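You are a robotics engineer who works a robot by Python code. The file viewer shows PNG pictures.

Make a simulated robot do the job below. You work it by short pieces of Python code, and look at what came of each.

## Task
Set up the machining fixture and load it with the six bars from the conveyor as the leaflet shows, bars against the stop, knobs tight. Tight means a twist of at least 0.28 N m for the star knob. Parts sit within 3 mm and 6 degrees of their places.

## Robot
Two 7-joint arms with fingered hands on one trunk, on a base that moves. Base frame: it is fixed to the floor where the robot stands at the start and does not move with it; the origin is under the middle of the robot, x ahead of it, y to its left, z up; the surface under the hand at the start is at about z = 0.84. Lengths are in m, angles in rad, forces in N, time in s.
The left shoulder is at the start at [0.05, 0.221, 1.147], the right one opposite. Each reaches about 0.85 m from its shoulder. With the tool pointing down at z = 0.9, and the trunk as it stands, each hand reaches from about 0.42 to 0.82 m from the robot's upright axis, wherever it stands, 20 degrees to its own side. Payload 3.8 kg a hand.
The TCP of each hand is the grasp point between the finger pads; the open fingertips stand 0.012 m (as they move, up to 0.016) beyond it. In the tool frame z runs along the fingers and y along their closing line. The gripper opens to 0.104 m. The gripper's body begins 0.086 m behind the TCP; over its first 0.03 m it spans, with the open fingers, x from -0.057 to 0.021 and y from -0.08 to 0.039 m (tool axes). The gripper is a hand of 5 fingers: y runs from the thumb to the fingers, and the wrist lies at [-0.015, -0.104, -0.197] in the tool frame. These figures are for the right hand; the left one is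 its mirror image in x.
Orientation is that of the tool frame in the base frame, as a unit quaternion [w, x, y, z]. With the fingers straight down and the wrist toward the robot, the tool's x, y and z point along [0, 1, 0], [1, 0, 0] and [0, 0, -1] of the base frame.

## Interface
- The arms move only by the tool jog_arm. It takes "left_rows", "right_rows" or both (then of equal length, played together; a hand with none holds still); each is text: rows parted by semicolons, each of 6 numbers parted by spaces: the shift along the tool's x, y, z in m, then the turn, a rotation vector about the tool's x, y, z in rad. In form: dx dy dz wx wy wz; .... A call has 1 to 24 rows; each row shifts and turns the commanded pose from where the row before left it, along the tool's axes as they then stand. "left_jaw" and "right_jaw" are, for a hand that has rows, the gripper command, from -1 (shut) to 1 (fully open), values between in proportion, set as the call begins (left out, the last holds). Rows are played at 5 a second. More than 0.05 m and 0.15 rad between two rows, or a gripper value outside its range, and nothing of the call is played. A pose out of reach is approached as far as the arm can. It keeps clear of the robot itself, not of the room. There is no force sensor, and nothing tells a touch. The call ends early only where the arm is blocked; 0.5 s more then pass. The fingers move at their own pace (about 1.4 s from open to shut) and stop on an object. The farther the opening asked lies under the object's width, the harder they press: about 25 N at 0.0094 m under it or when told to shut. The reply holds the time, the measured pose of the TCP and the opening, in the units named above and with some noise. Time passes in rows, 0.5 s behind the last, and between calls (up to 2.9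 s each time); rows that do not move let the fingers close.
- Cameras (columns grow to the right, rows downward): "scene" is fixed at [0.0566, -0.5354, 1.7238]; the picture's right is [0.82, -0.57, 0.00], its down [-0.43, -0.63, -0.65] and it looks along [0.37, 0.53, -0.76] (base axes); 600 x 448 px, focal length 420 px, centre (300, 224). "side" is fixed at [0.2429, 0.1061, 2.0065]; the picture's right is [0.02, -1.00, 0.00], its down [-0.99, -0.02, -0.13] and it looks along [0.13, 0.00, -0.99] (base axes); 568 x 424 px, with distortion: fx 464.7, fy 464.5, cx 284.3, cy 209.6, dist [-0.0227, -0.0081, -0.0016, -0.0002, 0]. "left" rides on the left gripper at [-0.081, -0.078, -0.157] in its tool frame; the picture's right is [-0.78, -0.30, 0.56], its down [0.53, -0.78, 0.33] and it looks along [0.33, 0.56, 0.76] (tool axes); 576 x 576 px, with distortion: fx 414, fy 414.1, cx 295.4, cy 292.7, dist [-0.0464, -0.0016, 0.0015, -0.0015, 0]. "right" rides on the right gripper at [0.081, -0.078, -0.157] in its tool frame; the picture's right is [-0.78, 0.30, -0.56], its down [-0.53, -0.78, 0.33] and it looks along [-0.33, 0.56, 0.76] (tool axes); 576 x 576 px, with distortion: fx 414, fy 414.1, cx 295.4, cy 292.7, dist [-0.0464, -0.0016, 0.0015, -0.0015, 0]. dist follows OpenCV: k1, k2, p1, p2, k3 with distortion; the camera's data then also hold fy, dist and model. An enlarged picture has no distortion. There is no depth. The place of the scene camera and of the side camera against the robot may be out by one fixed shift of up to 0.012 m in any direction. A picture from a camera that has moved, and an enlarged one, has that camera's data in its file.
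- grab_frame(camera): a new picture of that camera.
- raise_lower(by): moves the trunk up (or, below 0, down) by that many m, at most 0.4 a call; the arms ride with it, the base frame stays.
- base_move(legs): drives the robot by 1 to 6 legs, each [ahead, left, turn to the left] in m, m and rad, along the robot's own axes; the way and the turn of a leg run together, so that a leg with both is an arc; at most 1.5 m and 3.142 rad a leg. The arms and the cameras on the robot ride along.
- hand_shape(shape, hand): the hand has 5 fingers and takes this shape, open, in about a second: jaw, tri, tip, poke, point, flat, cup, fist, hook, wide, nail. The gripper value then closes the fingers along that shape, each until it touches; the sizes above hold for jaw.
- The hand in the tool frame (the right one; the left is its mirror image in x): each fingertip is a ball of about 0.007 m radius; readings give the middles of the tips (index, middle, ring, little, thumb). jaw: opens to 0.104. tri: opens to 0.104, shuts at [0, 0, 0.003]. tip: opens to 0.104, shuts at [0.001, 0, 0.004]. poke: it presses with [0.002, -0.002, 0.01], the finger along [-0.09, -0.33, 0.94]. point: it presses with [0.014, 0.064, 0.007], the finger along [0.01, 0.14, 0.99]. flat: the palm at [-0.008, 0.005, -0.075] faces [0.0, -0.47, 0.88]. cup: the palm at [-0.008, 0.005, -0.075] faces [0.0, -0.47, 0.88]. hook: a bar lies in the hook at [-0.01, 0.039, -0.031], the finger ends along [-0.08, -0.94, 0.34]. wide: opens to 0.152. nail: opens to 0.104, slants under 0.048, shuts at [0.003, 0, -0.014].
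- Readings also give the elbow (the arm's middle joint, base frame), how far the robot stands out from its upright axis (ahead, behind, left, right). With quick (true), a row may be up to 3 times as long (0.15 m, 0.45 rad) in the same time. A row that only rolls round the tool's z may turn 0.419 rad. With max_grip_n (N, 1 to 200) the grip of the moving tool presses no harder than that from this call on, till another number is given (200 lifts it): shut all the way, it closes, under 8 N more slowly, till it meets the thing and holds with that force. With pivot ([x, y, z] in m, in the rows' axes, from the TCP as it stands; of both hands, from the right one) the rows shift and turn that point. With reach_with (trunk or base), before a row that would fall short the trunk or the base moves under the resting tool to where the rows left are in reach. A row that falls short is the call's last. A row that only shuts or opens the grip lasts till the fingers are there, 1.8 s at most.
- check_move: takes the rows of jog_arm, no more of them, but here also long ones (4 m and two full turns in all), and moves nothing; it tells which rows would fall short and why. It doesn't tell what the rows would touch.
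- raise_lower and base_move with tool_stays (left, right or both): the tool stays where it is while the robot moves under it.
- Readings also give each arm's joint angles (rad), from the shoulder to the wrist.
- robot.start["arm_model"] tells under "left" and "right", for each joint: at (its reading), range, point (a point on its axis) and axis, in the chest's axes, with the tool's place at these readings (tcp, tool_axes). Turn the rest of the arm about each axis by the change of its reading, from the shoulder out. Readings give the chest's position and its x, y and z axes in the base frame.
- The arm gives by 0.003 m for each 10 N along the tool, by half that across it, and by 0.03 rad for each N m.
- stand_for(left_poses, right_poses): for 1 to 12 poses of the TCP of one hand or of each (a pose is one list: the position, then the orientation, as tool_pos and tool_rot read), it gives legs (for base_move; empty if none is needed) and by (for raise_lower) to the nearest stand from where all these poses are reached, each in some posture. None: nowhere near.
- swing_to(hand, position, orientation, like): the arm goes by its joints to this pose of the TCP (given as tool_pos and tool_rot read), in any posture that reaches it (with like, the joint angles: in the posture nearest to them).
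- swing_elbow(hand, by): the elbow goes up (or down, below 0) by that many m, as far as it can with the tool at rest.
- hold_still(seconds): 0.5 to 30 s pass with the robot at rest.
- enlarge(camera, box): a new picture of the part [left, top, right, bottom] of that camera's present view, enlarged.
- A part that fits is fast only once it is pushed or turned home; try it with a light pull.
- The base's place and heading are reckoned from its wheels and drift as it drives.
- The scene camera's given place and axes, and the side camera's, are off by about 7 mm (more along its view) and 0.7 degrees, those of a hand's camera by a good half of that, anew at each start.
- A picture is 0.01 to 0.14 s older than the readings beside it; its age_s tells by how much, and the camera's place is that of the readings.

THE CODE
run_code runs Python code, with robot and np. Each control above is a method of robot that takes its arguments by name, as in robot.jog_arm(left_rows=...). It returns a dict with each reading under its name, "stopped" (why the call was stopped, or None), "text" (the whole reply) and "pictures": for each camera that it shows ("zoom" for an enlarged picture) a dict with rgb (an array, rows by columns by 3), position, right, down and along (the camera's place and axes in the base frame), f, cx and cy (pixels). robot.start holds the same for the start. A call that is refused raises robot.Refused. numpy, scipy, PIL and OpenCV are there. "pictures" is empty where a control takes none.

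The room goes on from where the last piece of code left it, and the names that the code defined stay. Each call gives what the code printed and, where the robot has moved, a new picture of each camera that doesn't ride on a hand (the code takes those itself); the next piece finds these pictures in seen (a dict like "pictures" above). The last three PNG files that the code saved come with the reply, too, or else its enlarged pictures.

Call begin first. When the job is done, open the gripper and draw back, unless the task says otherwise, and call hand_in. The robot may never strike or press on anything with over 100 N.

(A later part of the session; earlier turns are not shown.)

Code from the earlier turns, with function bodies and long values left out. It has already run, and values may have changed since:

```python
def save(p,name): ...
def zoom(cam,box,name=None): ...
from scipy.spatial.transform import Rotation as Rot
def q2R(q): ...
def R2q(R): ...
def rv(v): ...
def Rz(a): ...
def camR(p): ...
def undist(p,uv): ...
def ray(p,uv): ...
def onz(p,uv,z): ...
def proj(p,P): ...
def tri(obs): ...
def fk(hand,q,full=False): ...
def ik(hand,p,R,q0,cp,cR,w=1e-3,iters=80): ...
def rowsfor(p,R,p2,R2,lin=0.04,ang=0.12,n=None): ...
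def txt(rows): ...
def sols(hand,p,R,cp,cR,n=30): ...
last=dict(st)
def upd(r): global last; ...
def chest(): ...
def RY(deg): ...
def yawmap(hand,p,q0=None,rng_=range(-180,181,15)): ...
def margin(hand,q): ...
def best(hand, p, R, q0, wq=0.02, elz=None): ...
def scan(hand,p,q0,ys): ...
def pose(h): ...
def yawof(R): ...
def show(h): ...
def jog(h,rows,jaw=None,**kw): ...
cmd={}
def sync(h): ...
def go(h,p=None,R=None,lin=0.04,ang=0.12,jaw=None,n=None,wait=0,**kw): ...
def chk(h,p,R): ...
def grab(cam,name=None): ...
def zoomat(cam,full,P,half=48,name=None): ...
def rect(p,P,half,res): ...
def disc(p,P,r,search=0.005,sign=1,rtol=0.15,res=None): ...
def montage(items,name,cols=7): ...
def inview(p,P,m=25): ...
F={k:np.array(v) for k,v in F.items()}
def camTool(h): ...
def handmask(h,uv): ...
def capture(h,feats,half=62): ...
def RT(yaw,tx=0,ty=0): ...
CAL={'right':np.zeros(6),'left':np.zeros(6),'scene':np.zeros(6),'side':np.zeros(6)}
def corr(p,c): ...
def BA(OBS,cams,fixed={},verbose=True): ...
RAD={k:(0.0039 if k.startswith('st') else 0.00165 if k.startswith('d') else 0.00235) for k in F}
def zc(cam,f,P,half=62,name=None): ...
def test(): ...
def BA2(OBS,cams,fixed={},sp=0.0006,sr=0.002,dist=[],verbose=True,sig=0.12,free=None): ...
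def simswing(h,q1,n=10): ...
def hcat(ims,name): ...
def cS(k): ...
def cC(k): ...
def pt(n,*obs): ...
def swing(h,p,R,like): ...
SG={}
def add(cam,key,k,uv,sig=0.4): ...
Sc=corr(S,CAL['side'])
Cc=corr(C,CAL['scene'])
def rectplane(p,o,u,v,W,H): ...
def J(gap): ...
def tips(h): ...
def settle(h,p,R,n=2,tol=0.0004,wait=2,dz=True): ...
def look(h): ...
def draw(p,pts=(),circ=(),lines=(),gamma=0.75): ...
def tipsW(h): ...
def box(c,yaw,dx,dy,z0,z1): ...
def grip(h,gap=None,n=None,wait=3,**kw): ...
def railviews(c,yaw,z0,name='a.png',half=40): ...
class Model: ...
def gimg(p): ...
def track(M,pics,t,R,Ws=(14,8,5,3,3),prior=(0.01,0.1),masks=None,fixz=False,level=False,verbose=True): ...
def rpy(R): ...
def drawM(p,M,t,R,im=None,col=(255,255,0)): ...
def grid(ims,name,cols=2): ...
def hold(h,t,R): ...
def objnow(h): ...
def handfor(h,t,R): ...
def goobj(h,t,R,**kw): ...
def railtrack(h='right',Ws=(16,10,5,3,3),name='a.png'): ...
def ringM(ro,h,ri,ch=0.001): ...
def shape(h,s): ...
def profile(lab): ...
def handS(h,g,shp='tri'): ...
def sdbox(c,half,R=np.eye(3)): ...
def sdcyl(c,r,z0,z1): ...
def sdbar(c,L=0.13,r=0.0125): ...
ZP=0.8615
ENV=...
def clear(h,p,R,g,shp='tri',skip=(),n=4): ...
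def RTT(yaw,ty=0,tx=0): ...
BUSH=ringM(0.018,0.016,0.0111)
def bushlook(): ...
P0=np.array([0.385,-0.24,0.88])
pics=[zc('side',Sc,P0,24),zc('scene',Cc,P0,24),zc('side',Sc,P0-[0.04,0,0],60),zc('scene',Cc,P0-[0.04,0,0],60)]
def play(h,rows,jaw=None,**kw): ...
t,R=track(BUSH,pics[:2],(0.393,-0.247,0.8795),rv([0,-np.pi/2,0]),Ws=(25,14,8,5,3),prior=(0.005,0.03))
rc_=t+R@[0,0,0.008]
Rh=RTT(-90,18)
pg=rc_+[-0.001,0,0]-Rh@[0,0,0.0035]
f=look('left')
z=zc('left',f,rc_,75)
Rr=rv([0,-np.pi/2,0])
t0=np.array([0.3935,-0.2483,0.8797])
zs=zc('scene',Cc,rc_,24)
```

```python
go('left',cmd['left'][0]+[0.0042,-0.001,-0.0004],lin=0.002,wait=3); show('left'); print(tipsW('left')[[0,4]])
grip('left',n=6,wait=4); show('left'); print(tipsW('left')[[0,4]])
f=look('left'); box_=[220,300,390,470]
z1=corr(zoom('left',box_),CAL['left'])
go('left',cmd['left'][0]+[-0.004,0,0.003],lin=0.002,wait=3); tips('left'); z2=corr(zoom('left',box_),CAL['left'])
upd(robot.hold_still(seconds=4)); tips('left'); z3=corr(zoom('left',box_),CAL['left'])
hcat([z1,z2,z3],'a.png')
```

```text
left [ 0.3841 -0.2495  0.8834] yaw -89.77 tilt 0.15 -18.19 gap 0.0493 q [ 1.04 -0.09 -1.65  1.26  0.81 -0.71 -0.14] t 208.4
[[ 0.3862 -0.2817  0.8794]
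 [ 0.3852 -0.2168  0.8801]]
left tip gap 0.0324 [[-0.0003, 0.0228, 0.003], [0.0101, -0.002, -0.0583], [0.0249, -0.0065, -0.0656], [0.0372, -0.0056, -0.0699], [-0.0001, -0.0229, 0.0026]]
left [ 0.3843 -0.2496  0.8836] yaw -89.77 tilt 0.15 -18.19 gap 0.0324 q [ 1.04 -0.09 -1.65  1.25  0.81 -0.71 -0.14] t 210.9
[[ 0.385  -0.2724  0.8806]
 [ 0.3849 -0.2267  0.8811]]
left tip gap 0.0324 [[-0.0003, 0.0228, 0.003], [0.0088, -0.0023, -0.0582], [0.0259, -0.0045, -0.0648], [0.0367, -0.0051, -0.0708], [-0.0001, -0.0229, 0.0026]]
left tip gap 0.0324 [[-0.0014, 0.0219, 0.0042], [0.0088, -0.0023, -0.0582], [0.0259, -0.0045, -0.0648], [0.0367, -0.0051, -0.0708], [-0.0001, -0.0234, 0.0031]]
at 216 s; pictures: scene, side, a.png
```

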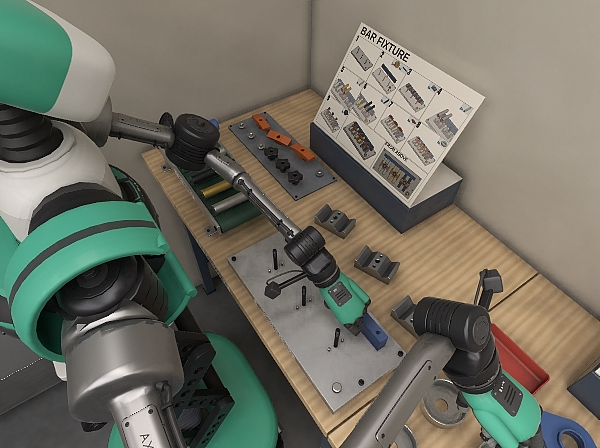

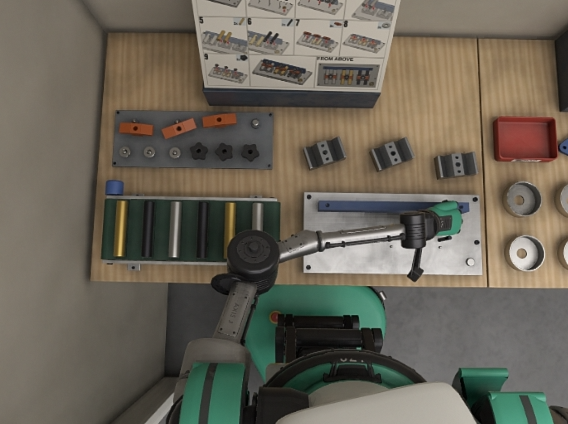

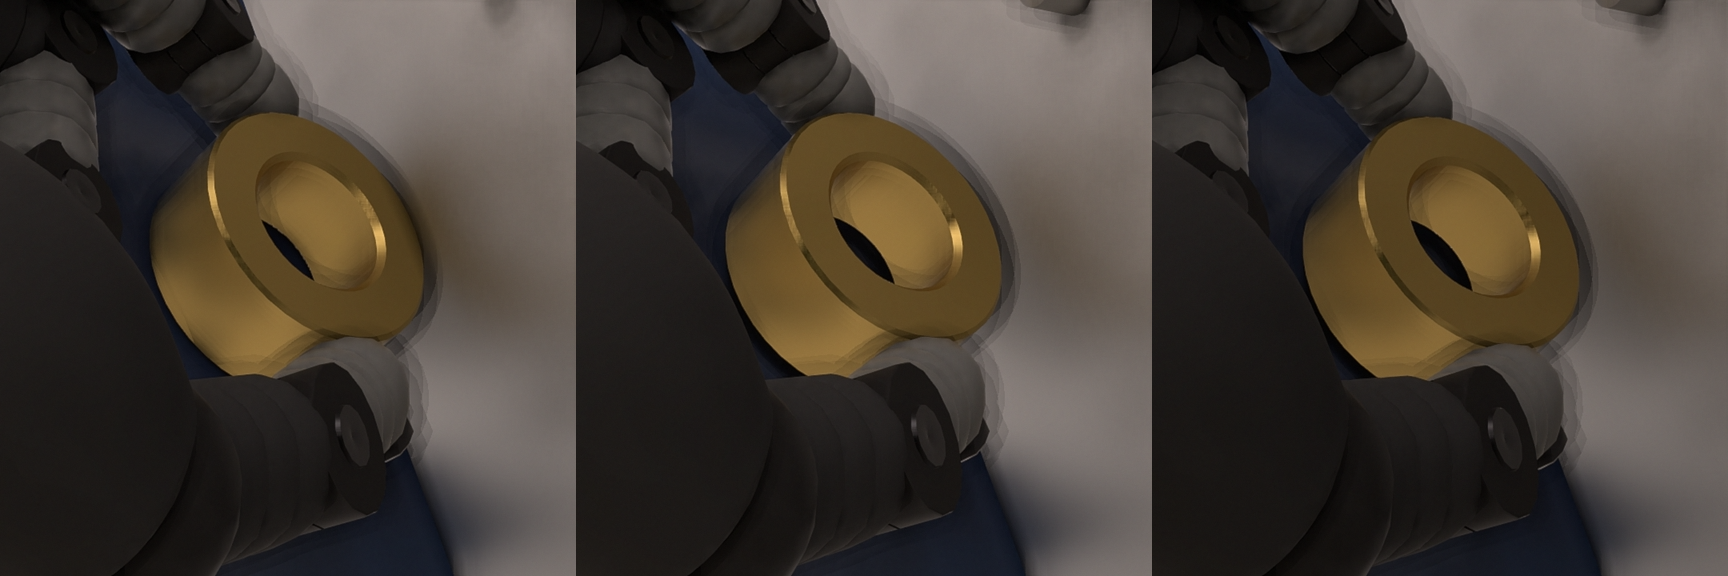

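```python
def tipgo(h,c,R,**kw): return go(h,np.asarray(c)-R@[0,0,0.0035],R,**kw)
path=[((0.375,-0.218,0.885),RTT(-90,15)),((0.335,-0.218,0.885),RTT(-90,5)),((0.300,-0.218,0.885),RTT(-90,-5)),((0.290,-0.218,0.885),RTT(-90,-25))]
for c,Rh in path: print(clear('left',np.asarray(c)-Rh@[0,0,0.0035],Rh,0.033,'tip'))
for c,Rh in path:
    tipgo('left',c,Rh,lin=0.008,ang=0.05); print(last['left_finger_gap'])
play('left',[np.zeros(6)]*3); show('left'); tips('left'); print(tipsW('left')[[0,4]])
f=look('left'); z=corr(zoom('left',box_),CAL['left'])
c=tipsW('left')[[0,4]].mean(0); Rr=rv([0,np.radians(-90+43),0])
zs=[zc('side',Sc,c,24),zc('scene',Cc,c,24)]
t,R=track(BUSH,[z],c-Rr@[0,0,0.008],Rr,Ws=(20,10,5,3),prior=(0.001,0.1)); print(t+R@[0,0,0.008],R[:,2])
grid([drawM(p,BUSH,t,R) for p in [f,z]+zs],'a.png')
```

```text
[(10.3, 'rail'), (14.6, 'st3'), (15.5, 'plate'), (25.9, 'st2')]
[(0.5, 'st3'), (13.4, 'st2'), (15.5, 'plate'), (27.2, 'rail')]
[(13.1, 'st3'), (15.5, 'plate'), (21.3, 'st2'), (35.5, 'table')]
[(8.1, 'st3'), (15.0, 'st2'), (15.5, 'plate'), (30.2, 'rail')]
0.0324
0.0287
0.0306
0.0327
left [ 0.2892 -0.2182  0.8865] yaw -90.23 tilt 0.17 25.18 gap 0.0324 q [ 0.95 -0.05 -1.49  1.12  1.64 -0.99 -0.5 ] t 223.3
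left tip gap 0.0324 [[-0.0009, 0.0217, 0.0043], [0.0088, -0.0023, -0.0582], [0.0259, -0.0045, -0.0648], [0.0367, -0.0051, -0.0708], [0.0014, -0.0249, 0.0029]]
[[ 0.2865 -0.2399  0.883 ]
 [ 0.2893 -0.1933  0.8833]]
track [ 0.2936 -0.2161  0.878 ] rot deg [ -2.62 -43.93   0.01]  inl ['50/101']
[ 0.288  -0.2157  0.8838] [-0.6935  0.0414  0.7193]
at 223 s; pictures: scene, side, a.png
```

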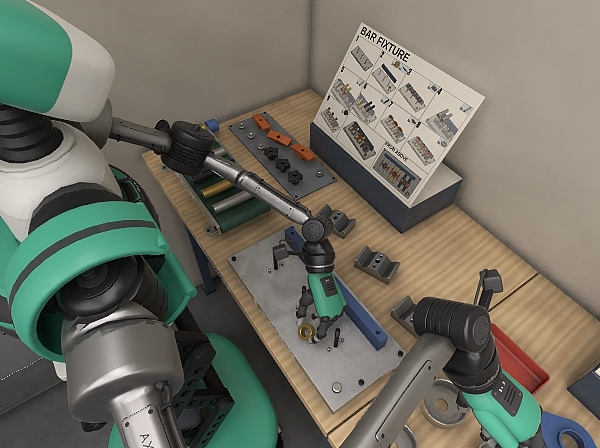

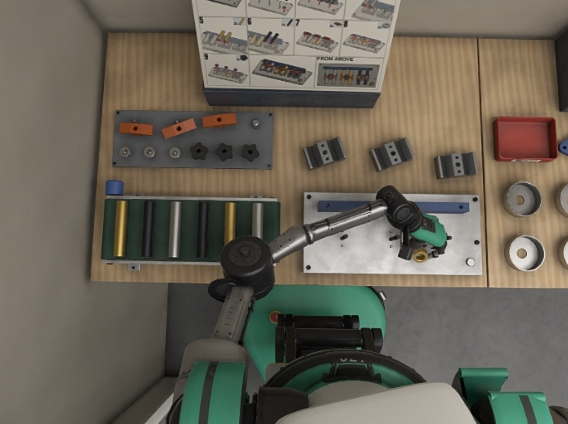

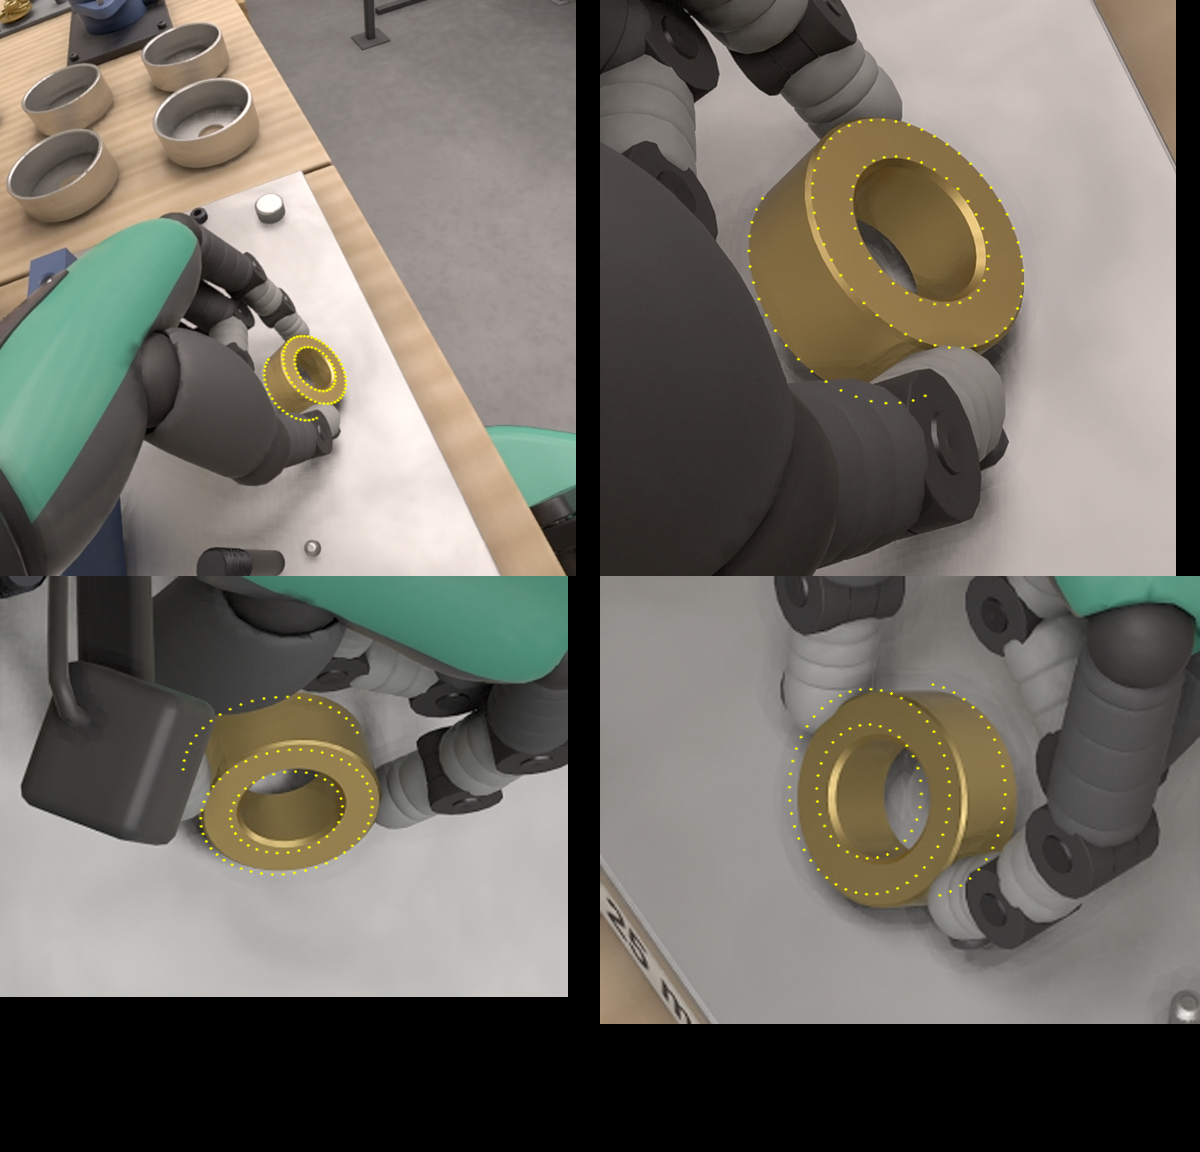

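```python
Rh=RTT(-90,-27); ex=0.275
pts=[]
for th in np.radians([44,36,28,20,12,6,2]):
    cx=ex+0.017*np.cos(th)-0.008*np.sin(th); cz=ZP+0.017*np.sin(th)+0.008*np.cos(th)+0.0005
    pts.append(np.array([cx,-0.2165,cz]))
cl=[clear('left',c-Rh@[0,0,0.0035],Rh,0.034,'tip',skip=('plate',),n=2) for c in pts]; print(cl, clear('left',pts[-1]-Rh@[0,0,0.0035],Rh,0.046,'tip',skip=('plate',)))
assert min(c[0][0] for c in cl)>4
tipgo('left',pts[0]+[0,0,0.005],Rh,lin=0.004,wait=1)
for c in pts: tipgo('left',c,Rh,lin=0.0015)
play('left',[np.zeros(6)]*3); show('left'); tips('left'); print(tipsW('left')[[0,4]])
f=look('left'); z=corr(zoom('left',box_),CAL['left']); c=tipsW('left')[[0,4]].mean(0)
zs=[zc('side',Sc,c,24),zc('scene',Cc,c,24)]
t,R=track(BUSH,zs,c-[0,0,0.008],np.eye(3),Ws=(20,10,5,3),prior=(0.002,0.1)); print(t+R@[0,0,0.008],R[:,2])
grid([drawM(p,BUSH,t,R) for p in [f,z]+zs],'a.png')
```

```text
[[(9.0, 'st3'), (14.0, 'st2')], [(8.4, 'st3'), (13.0, 'st2')], [(8.1, 'st3'), (12.2, 'st2')], [(8.1, 'st3'), (11.6, 'st2')], [(8.3, 'st3'), (11.2, 'st2')], [(8.5, 'st3'), (11.1, 'st2')], [(8.7, 'st3'), (11.0, 'st2')]] [(8.7, 'st3'), (10.0, 'st2'), (16.7, 'rail'), (21.1, 'table')]
left [ 0.2922 -0.2143  0.874 ] yaw -90.24 tilt 0.40 27.07 gap 0.0317 q [ 0.92 -0.08 -1.47  1.03  1.67 -1.01 -0.56] t 230.1
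left tip gap 0.0317 [[0.0, 0.0226, 0.0038], [0.0088, -0.0023, -0.0582], [0.0259, -0.0045, -0.0648], [0.0367, -0.0051, -0.0708], [-0.0003, -0.0241, 0.0038]]
[[ 0.2904 -0.2369  0.8705]
 [ 0.2903 -0.1902  0.8709]]
track [ 0.2889 -0.215   0.8624] rot deg [-0.72 -1.09 -0.06]  inl ['51/100', '48/102']
[ 0.2887 -0.2149  0.8704] [-0.019   0.0126  0.9997]
at 230 s; pictures: scene, side, a.png
```

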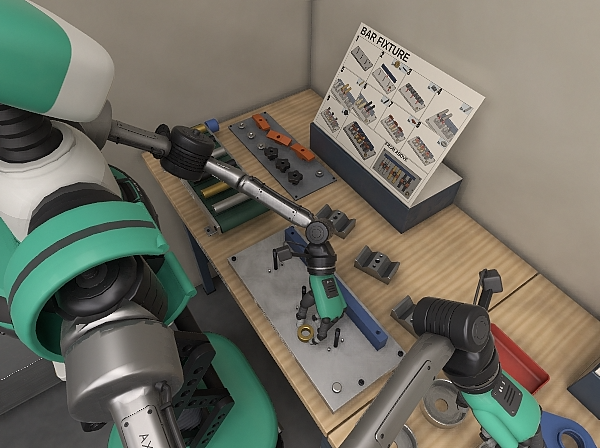

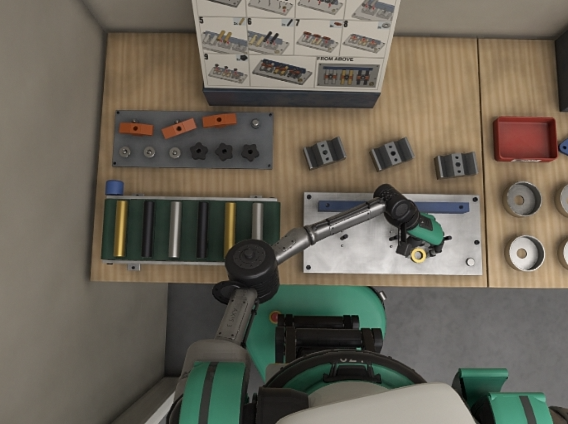

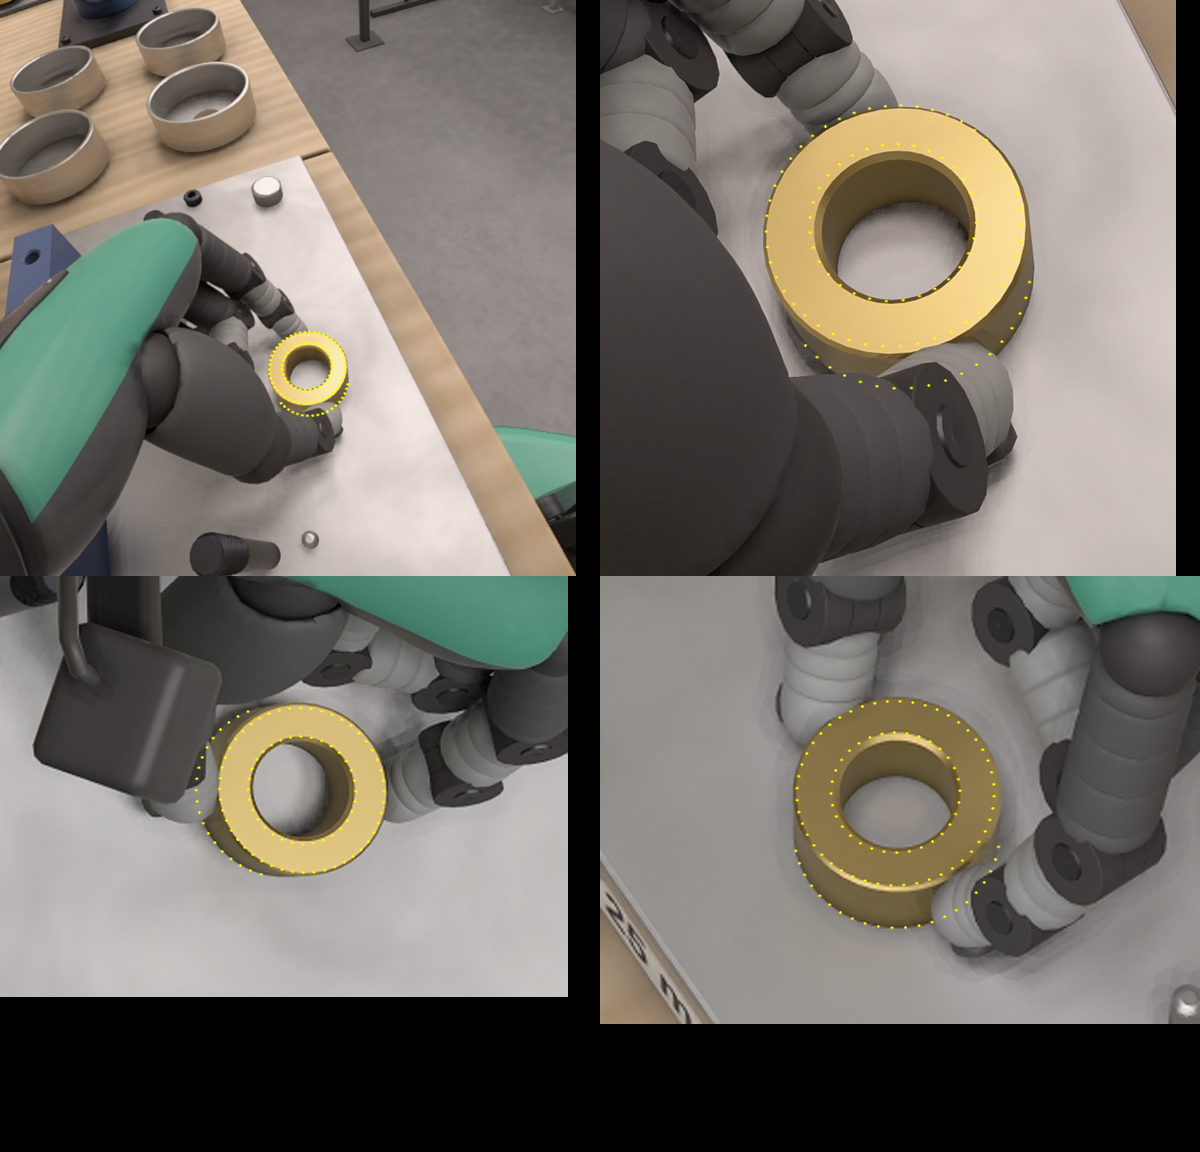

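```python
grip('left',0.046,wait=1)
go('left',cmd['left'][0]+[0,0,0.02],lin=0.007); go('left',cmd['left'][0]+[0.0,0,0.09],lin=0.02)
go('left',(0.40,0.05,1.06),RY(-70)); go('left',(0.44,0.27,1.05),RY(-50),wait=1)
zs=[zc('side',Sc,c,24),zc('scene',Cc,c,24)]
t,R=track(BUSH,zs,(0.2887,-0.215,ZP),np.eye(3),level=True,Ws=(14,8,5,3)); bt=t
def pathclear(h,poses,g,shp='tri',skip=(),n=8):
    out=[]
    for (p0,R0_),(p1,R1) in zip(poses[:-1],poses[1:]):
        w=Rot.from_matrix(R0_.T@R1).as_rotvec()
        for s in np.linspace(0,1,n): out.append(clear(h,np.asarray(p0)+(np.asarray(p1)-p0)*s,R0_@rv(w*s),g,shp,skip,1)[0])
    return min(out)
def chkpath(h,poses):
    p,R=cmd[h]; rows=[]; n=max(1,24//len(poses))
    for p1,R1 in poses: rows+=rowsfor(p,R,np.asarray(p1,float),R1,n=n); p,R=np.asarray(p1,float),R1
    return robot.check_move(**{h+'_rows':txt(rows)})['text'].split('\n')[0]
for y in (-60,-75,-90,-105,-120,-150):
    Rg=RY(y); pg=np.array([bt[0],bt[1],ZP+0.0125]); pp=np.array([F['pin'][0],F['pin'][1],ZP+0.0125])
    P1=[(np.array([0.36,-0.25,1.0]),Rg),(pg+[0,0,0.1],Rg),(pg,Rg)]; P2=[(pg+[0,0,0.018],Rg),(pg+[-0.012,-0.01,0.018],Rg),(pp+[0,0,0.018],Rg),(pp,Rg)]
    print(y,pathclear('right',P1,0.05,skip=('plate','table')),pathclear('right',P2,0.036,skip=('plate','table')),chkpath('right',P1+P2))
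```

```text
left tip gap 0.0351 [[-0.0003, 0.0243, 0.0037], [0.0086, -0.0033, -0.0518], [0.025, -0.006, -0.0606], [0.036, -0.0071, -0.0659], [-0.0012, -0.0259, 0.0035]]
track [ 0.2887 -0.2155  0.8621] rot deg [-0.  -0.   0.1]  inl ['48/101', '43/101']
-60 (6.9, 'st3') (8.7, 'st3') every row is in reach
-75 (9.6, 'st3') (12.0, 'st3') every row is in reach
-90 (17.9, 'st3') (19.0, 'st3') every row is in reach
-105 (22.2, 'st2') (24.5, 'st2') every row is in reach
-120 (19.0, 'st2') (18.3, 'st3') every row is in reach
-150 (26.9, 'st2') (4.0, 'st3') every row is in reach
at 239 s; pictures: scene, side, 499_zoom.png, 500_zoom.png
```

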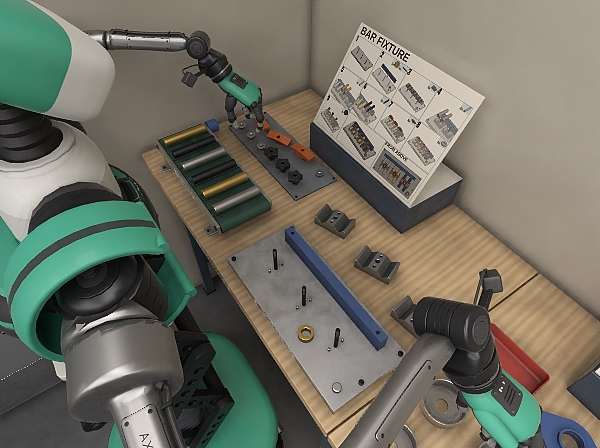

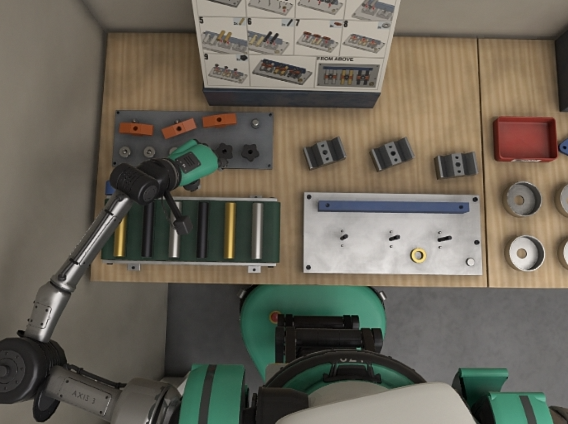

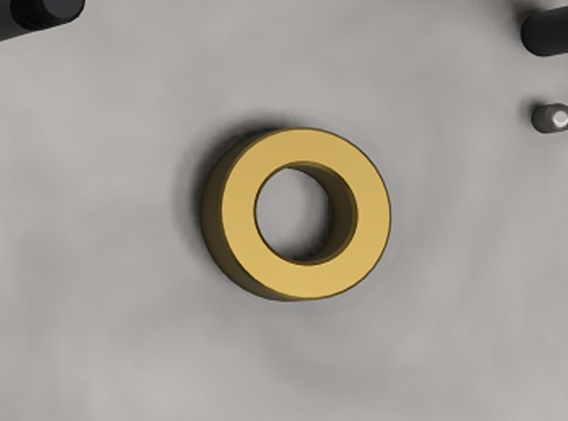

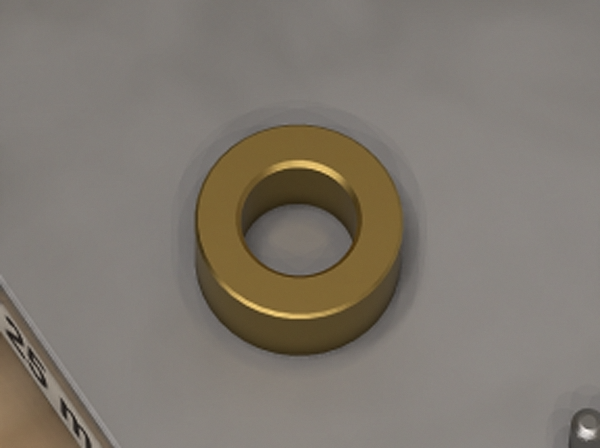

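```python
def opento(h,gap):
    play(h,[np.zeros(6)],J(gap),max_grip_n=200)
    for i in range(4):
        if abs(last[h+'_finger_gap']-gap)<0.0035: break
        play(h,[np.zeros(6)]*2)
    play(h,[np.zeros(6)]); tips(h)
opento('left',0.046)
Rg=RY(-100); pg=np.array([bt[0],bt[1],ZP+0.0125])
go('right',(0.36,-0.27,1.03),Rg); go('right',pg+[0,0,0.1],Rg,lin=0.03); go('right',pg+[0,0,0.02],Rg,lin=0.02,wait=3); settle('right',pg+[0,0,0.02],Rg); show('right')
f=look('right'); z=zc('right',f,bt+[0,0,0.01],70); t,R=track(BUSH,[z],bt,np.eye(3),level=True,fixz=True); d=t-bt; d[2]=0; print(d)
go('right',cmd['right'][0]-[0,0,0.02]+d*0.7,lin=0.005,wait=3); settle('right',pg+d*0.7,Rg,n=1); show('right')
grip('right',n=7,wait=4); print(tipsW('right')[[0,1,4]]); boxR=[200,300,370,470]
z1=corr(zoom('right',boxR),CAL['right']); t1,R1=track(BUSH,[z1],t,np.eye(3),level=True,fixz=True); hold('right',t1,np.eye(3))
go('right',cmd['right'][0]+[0,0,0.004],lin=0.002,wait=2); tips('right'); z2=corr(zoom('right',boxR),CAL['right'])
upd(robot.hold_still(seconds=5)); tips('right'); z3=corr(zoom('right',boxR),CAL['right'])
hcat([drawM(z1,BUSH,t1,R1),draw(z2),draw(z3)],'a.png')
```

```text
left tip gap 0.0464 [[-0.0001, 0.0294, 0.0033], [0.0086, -0.0048, -0.0469], [0.0244, -0.0067, -0.0549], [0.0367, -0.0075, -0.0612], [-0.0001, -0.032, 0.003]]
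right [ 0.2887 -0.2157  0.8938] yaw -100.10 tilt 0.00 0.00 gap 0.05 q [ 1.47  0.7  -2.14  2.08 -1.93  1.71  0.11] t 245.6
track [ 0.2893 -0.2154  0.8621] rot deg [-0.    0.    0.02]  inl ['43/100']
[0.0006 0.0001 0.    ]
right [ 0.29   -0.2163  0.874 ] yaw -100.10 tilt 0.00 0.00 gap 0.05 q [ 1.43  0.68 -2.15  2.03 -1.96  1.68  0.11] t 248.2
right tri gap 0.0295 [[0.0089, 0.0212, 0.004], [-0.0088, 0.0214, 0.0033], [-0.0245, -0.0076, -0.0628], [-0.0355, -0.0066, -0.068], [0.0008, -0.0234, 0.0032]]
[[ 0.295  -0.2385  0.8701]
 [ 0.2776 -0.2356  0.8708]
 [ 0.2949 -0.1932  0.8709]]
track [ 0.2894 -0.2154  0.8621] rot deg [-0.    0.    0.01]  inl ['47/100']
right tri gap 0.0294 [[0.0089, 0.0212, 0.004], [-0.0088, 0.0214, 0.0033], [-0.025, -0.0057, -0.0646], [-0.0367, -0.0054, -0.0715], [0.0008, -0.0234, 0.0032]]
right tri gap 0.0294 [[0.0089, 0.0212, 0.004], [-0.0088, 0.0214, 0.0033], [-0.025, -0.0057, -0.0646], [-0.0367, -0.0054, -0.0715], [0.0008, -0.0234, 0.0032]]
at 256 s; pictures: scene, side, a.png
```

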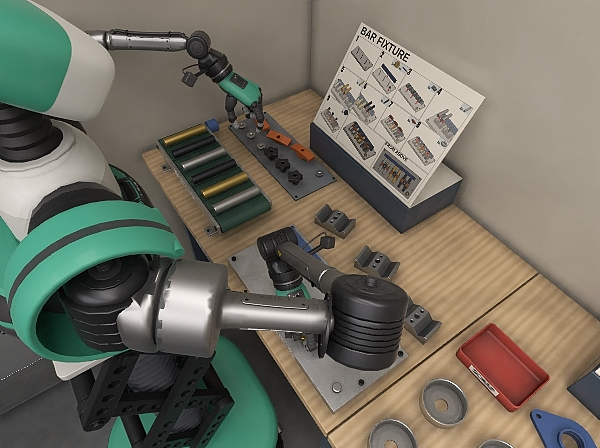

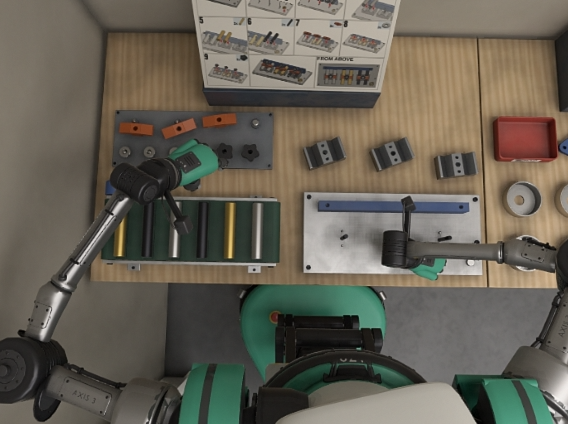

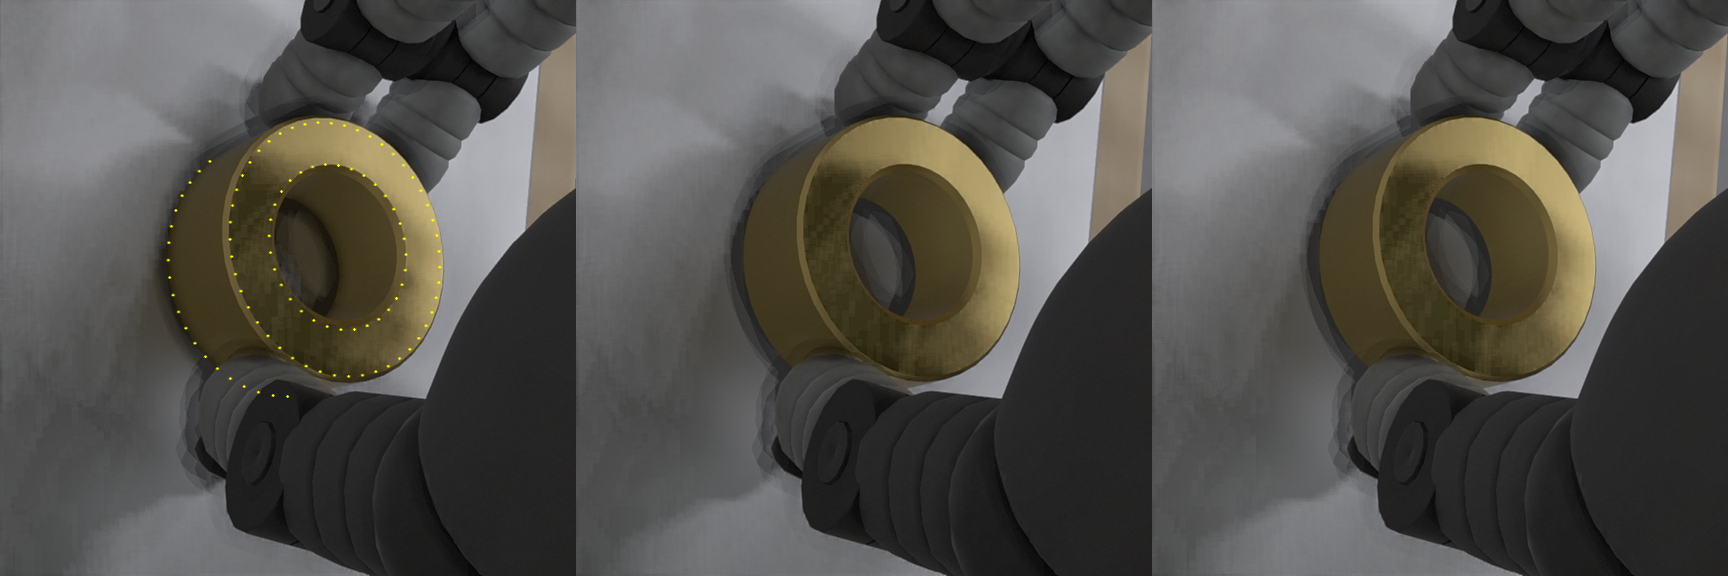

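```python
goobj('right',[bt[0],bt[1],0.882],np.eye(3),lin=0.006); goobj('right',[0.277,-0.228,0.882],np.eye(3),lin=0.008)
goobj('right',[F['pin'][0],-0.325,0.882],np.eye(3),lin=0.012,wait=4); tips('right')
def camoff(h,f,keys,half=55,search=0.004):
    E=[]; items=[]
    for k in keys:
        if not inview(f,F[k],12) or handmask(h,proj(f,F[k])): continue
        z=zc(h,f,F[k],half); d=disc(z,F[k],RAD[k],search,SG[k],rtol=0.06); print('   ',k,np.round((d['P']-F[k])[:2]*1e3,2),'score %.2f'%d['score'])
        if d['score']>0.45: E.append(d['P']-F[k])
    return np.mean(E,0) if E else None
f=look('right'); off=camoff('right',f,['d3n','d3f','st3'])
goobj('right',[F['pin'][0],F['pin'][1],0.882],np.eye(3),lin=0.008,wait=4); show('right')
f=look('right'); off=camoff('right',f,['d3n','d3f','st3'])
z=corr(zoom('right',[180,300,370,490]),CAL['right']); t,R=objnow('right'); t=t+pose('right')[0]-cmd['right'][0]
t,R=track(BUSH,[z],t,R,fixz=True,prior=(0.01,0.005),Ws=(10,5,3)); print('bush true',t-(off if off is not None else 0),'pin',F['pin'])
hcat([drawM(p,BUSH,t,R,draw(p,circ=[(F['pin'],0.0085),(F['pin']*[1,1,0]+[0,0,ZP],0.0098)])) for p in (f,z)],'a.png')
```

```text
right tri gap 0.0299 [[0.0099, 0.0199, 0.0041], [-0.0092, 0.0215, 0.0022], [-0.0248, -0.0036, -0.0648], [-0.0367, -0.0054, -0.0715], [0.0008, -0.0234, 0.0032]]
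    d3n [-2.69 -0.56] score 0.21
    d3f [-0.92  0.38] score 0.74
    st3 [-1.38  0.28] score 0.41
right [ 0.2755 -0.3455  0.8926] yaw -100.10 tilt 0.00 0.00 gap 0.0299 q [ 1.48  1.17 -2.2   2.18 -2.21  1.66 -0.19] t 262.8
    d3n [0.93 0.96] score 0.32
    d3f [1.04 1.62] score 0.69
    st3 [0.77 0.79] score 0.27
track [ 0.2759 -0.3433  0.8811] rot deg [-0.23  0.6   0.  ]  inl ['46/100']
bush true [ 0.2749 -0.3449  0.8811] pin [ 0.2749 -0.3439  0.8723]
at 263 s; pictures: scene, side, a.png
```

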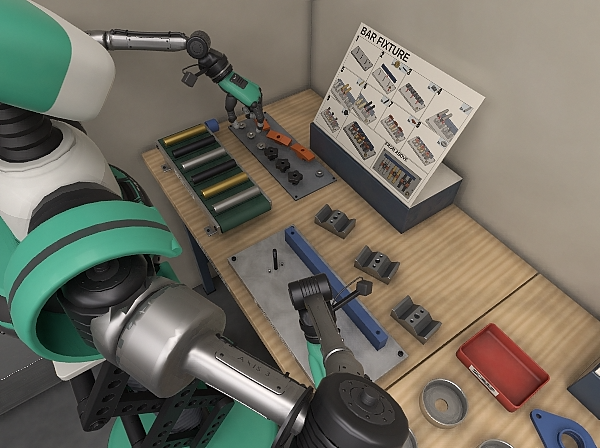

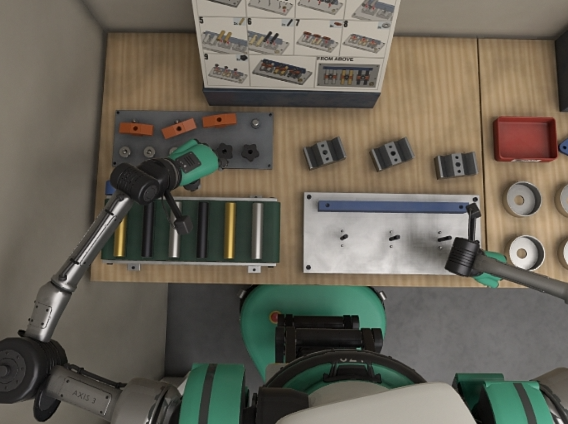

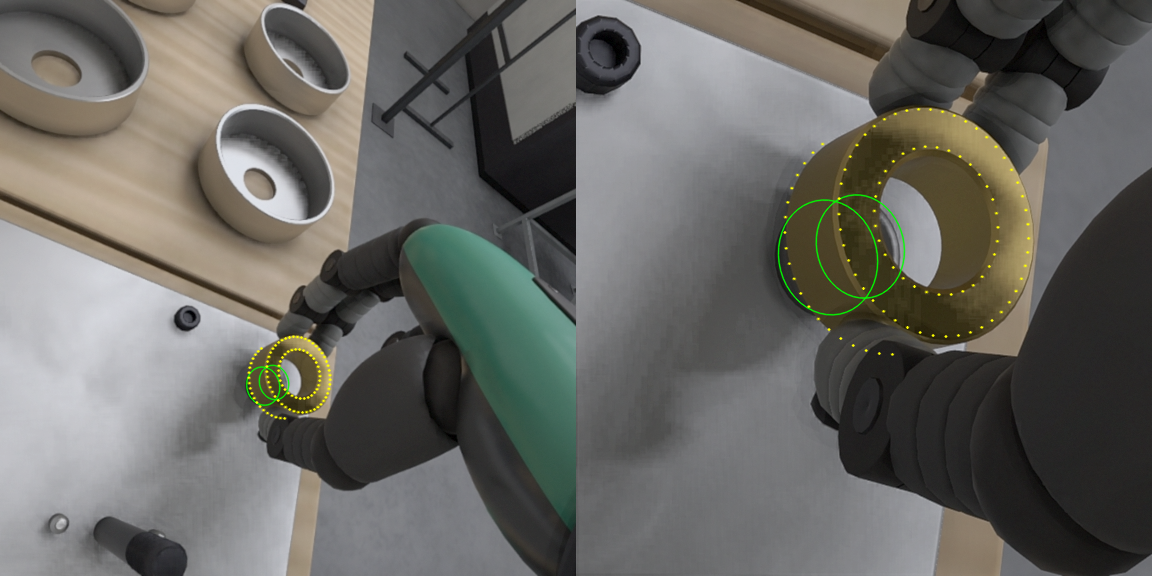

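```python
def lower(h,dz,step=0.002,lim=0.003,per=0.004,side=(0,0)):
    # go down in small bites; stop if the hand lags behind the command
    lag0=pose(h)[0][2]-cmd[h][0][2]; done=0
    while done<dz-1e-6:
        d=min(per,dz-done); go(h,cmd[h][0]+[side[0]*d/dz,side[1]*d/dz,-d],lin=step,wait=1); done+=d
        lag=pose(h)[0][2]-cmd[h][0][2]-lag0; print('  down %.4f z %.4f lag %.4f gap %.4f'%(done,pose(h)[0][2],lag,last[h+'_finger_gap']),pose(h)[0][:2])
        if lag>lim: return False
    return True
go('right',cmd['right'][0]+[0,0.0008,-0.005],lin=0.002,wait=2)
lower('right',0.008)
z1=corr(zoom('right',boxR),CAL['right']); hcat([draw(z1),draw(z3)],'a.png')
```

```text
down 0.0040 z 0.8841 lag 0.0005 gap 0.0299 [ 0.2751 -0.3445]
  down 0.0080 z 0.8800 lag 0.0004 gap 0.0299 [ 0.2747 -0.3447]
at 266 s; pictures: scene, side, a.png
```

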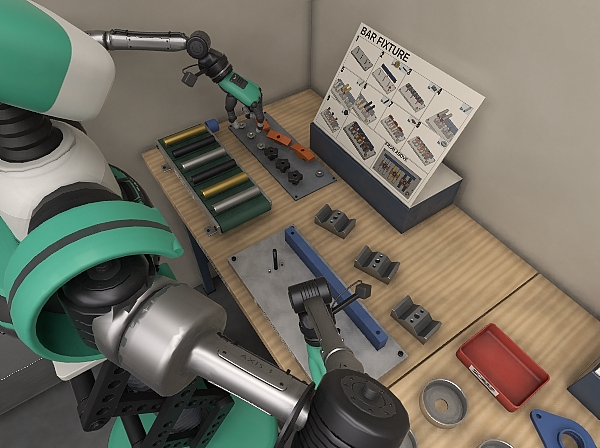

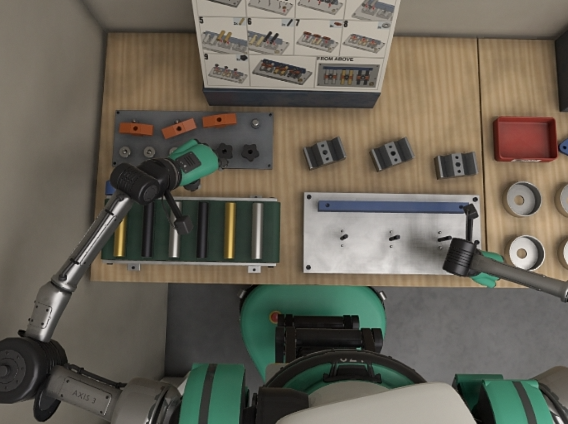

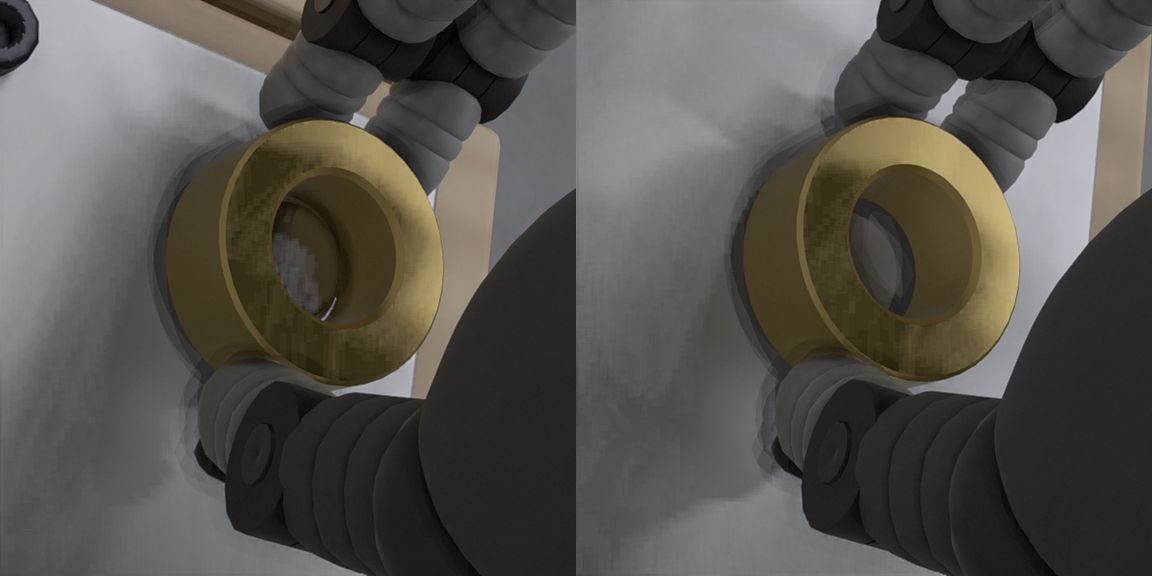

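```python
lower('right',0.008,lim=0.002); z1=corr(zoom('right',boxR),CAL['right'])
opento('right',0.05)
go('right',cmd['right'][0]+[0,0,0.04],lin=0.01); go('right',(0.31,-0.42,0.98),RY(-90),lin=0.03); go('right',(0.38,-0.56,1.08),RY(-70),wait=1)
zs=[zc('side',Sc,F['pin'],24),zc('scene',Cc,F['pin'],24)]
t,R=track(BUSH,zs,(F['pin'][0],F['pin'][1],ZP),np.eye(3),Ws=(14,8,5,3),prior=(0.01,0.02))
hcat([draw(z1)]+[drawM(p,BUSH,t,R) for p in zs],'a.png')
```

```text
down 0.0040 z 0.8759 lag -0.0001 gap 0.0299 [ 0.2752 -0.3435]
  down 0.0080 z 0.8748 lag 0.0028 gap 0.0299 [ 0.2752 -0.3441]
right tri gap 0.0363 [[0.0087, 0.0292, 0.0047], [-0.0078, 0.0237, 0.0042], [-0.0253, -0.0071, -0.057], [-0.036, -0.0081, -0.0628], [0.0009, -0.0248, 0.0027]]
track [ 0.2746 -0.3446  0.8625] rot deg [-0.92 -0.96 -0.02]  inl ['48/101', '48/101']
at 277 s; pictures: scene, side, a.png
```

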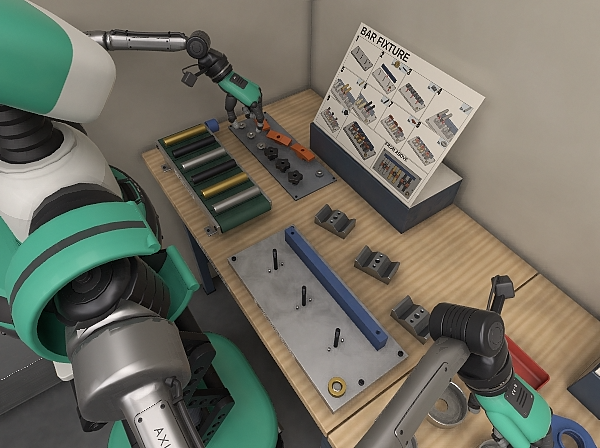

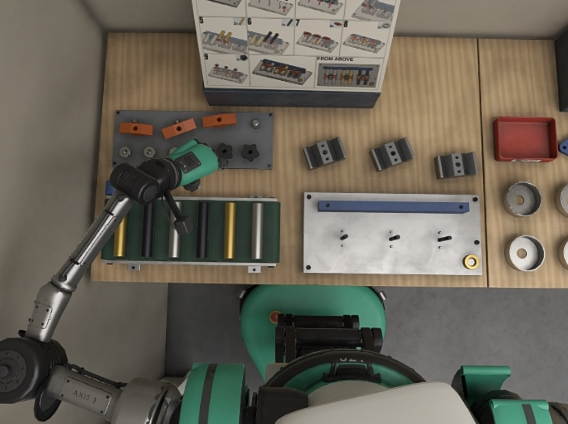

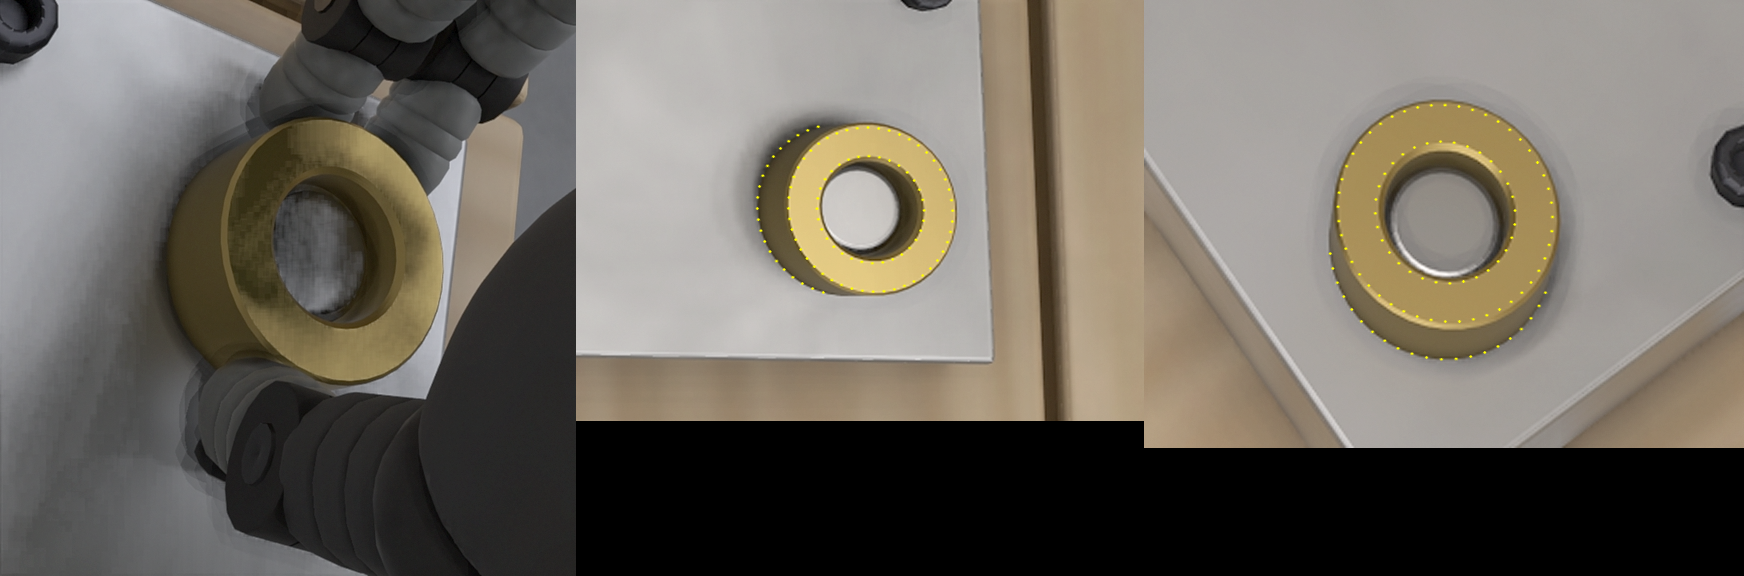

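```python
ENV['bush']=sdcyl(F['pin'],0.018,0.86,0.878)
def blockM(L=0.095,W=0.055,H=0.028,yv=0.0265,d=0.0145):
    M=Model(); M.prism([(-L/2,0),(L/2,0),(L/2,H),(yv+d,H),(yv,H-d),(yv-d,H),(-yv+d,H),(-yv,H-d),(-yv-d,H),(-L/2,H)],-W/2,W/2)
    M.circle((0,0,H),0.0063,n=20); M.circle((0.018,0,H),0.0043,n=14); M.circle((-0.018,0,H),0.0043,n=14); return M.done()
BLK=blockM(); BT={}; ims=[]; BP={}
for k,y in [('b1',18.8),('b2',21),('b3',7.2)]:
    c=F[k+'c']; pics=[zc('side',Sc,c-[0,0,0.01],30),zc('scene',Cc,c-[0,0,0.01],32)]; BP[k]=pics
    if k=='b3': pics=[pics[0],cC('railR')]
    BT[k]=track(BLK,pics,(c[0],c[1],0.8415),Rz(np.radians(y)),level=True,Ws=(10,6,4,3)); ims+=[drawM(p,BLK,*BT[k]) for p in pics]
grid(ims,'a.png')
```

```text
track [0.5427 0.012  0.8421] rot deg [ 0.    0.   18.77]  inl ['294/494', '293/494']
track [ 0.5427 -0.1588  0.8423] rot deg [-0.    0.   21.19]  inl ['297/494', '243/494']
track [ 0.5165 -0.3209  0.843 ] rot deg [-0.   0.   7.3]  inl ['288/494', '255/432']
at 277 s; pictures: a.png
```

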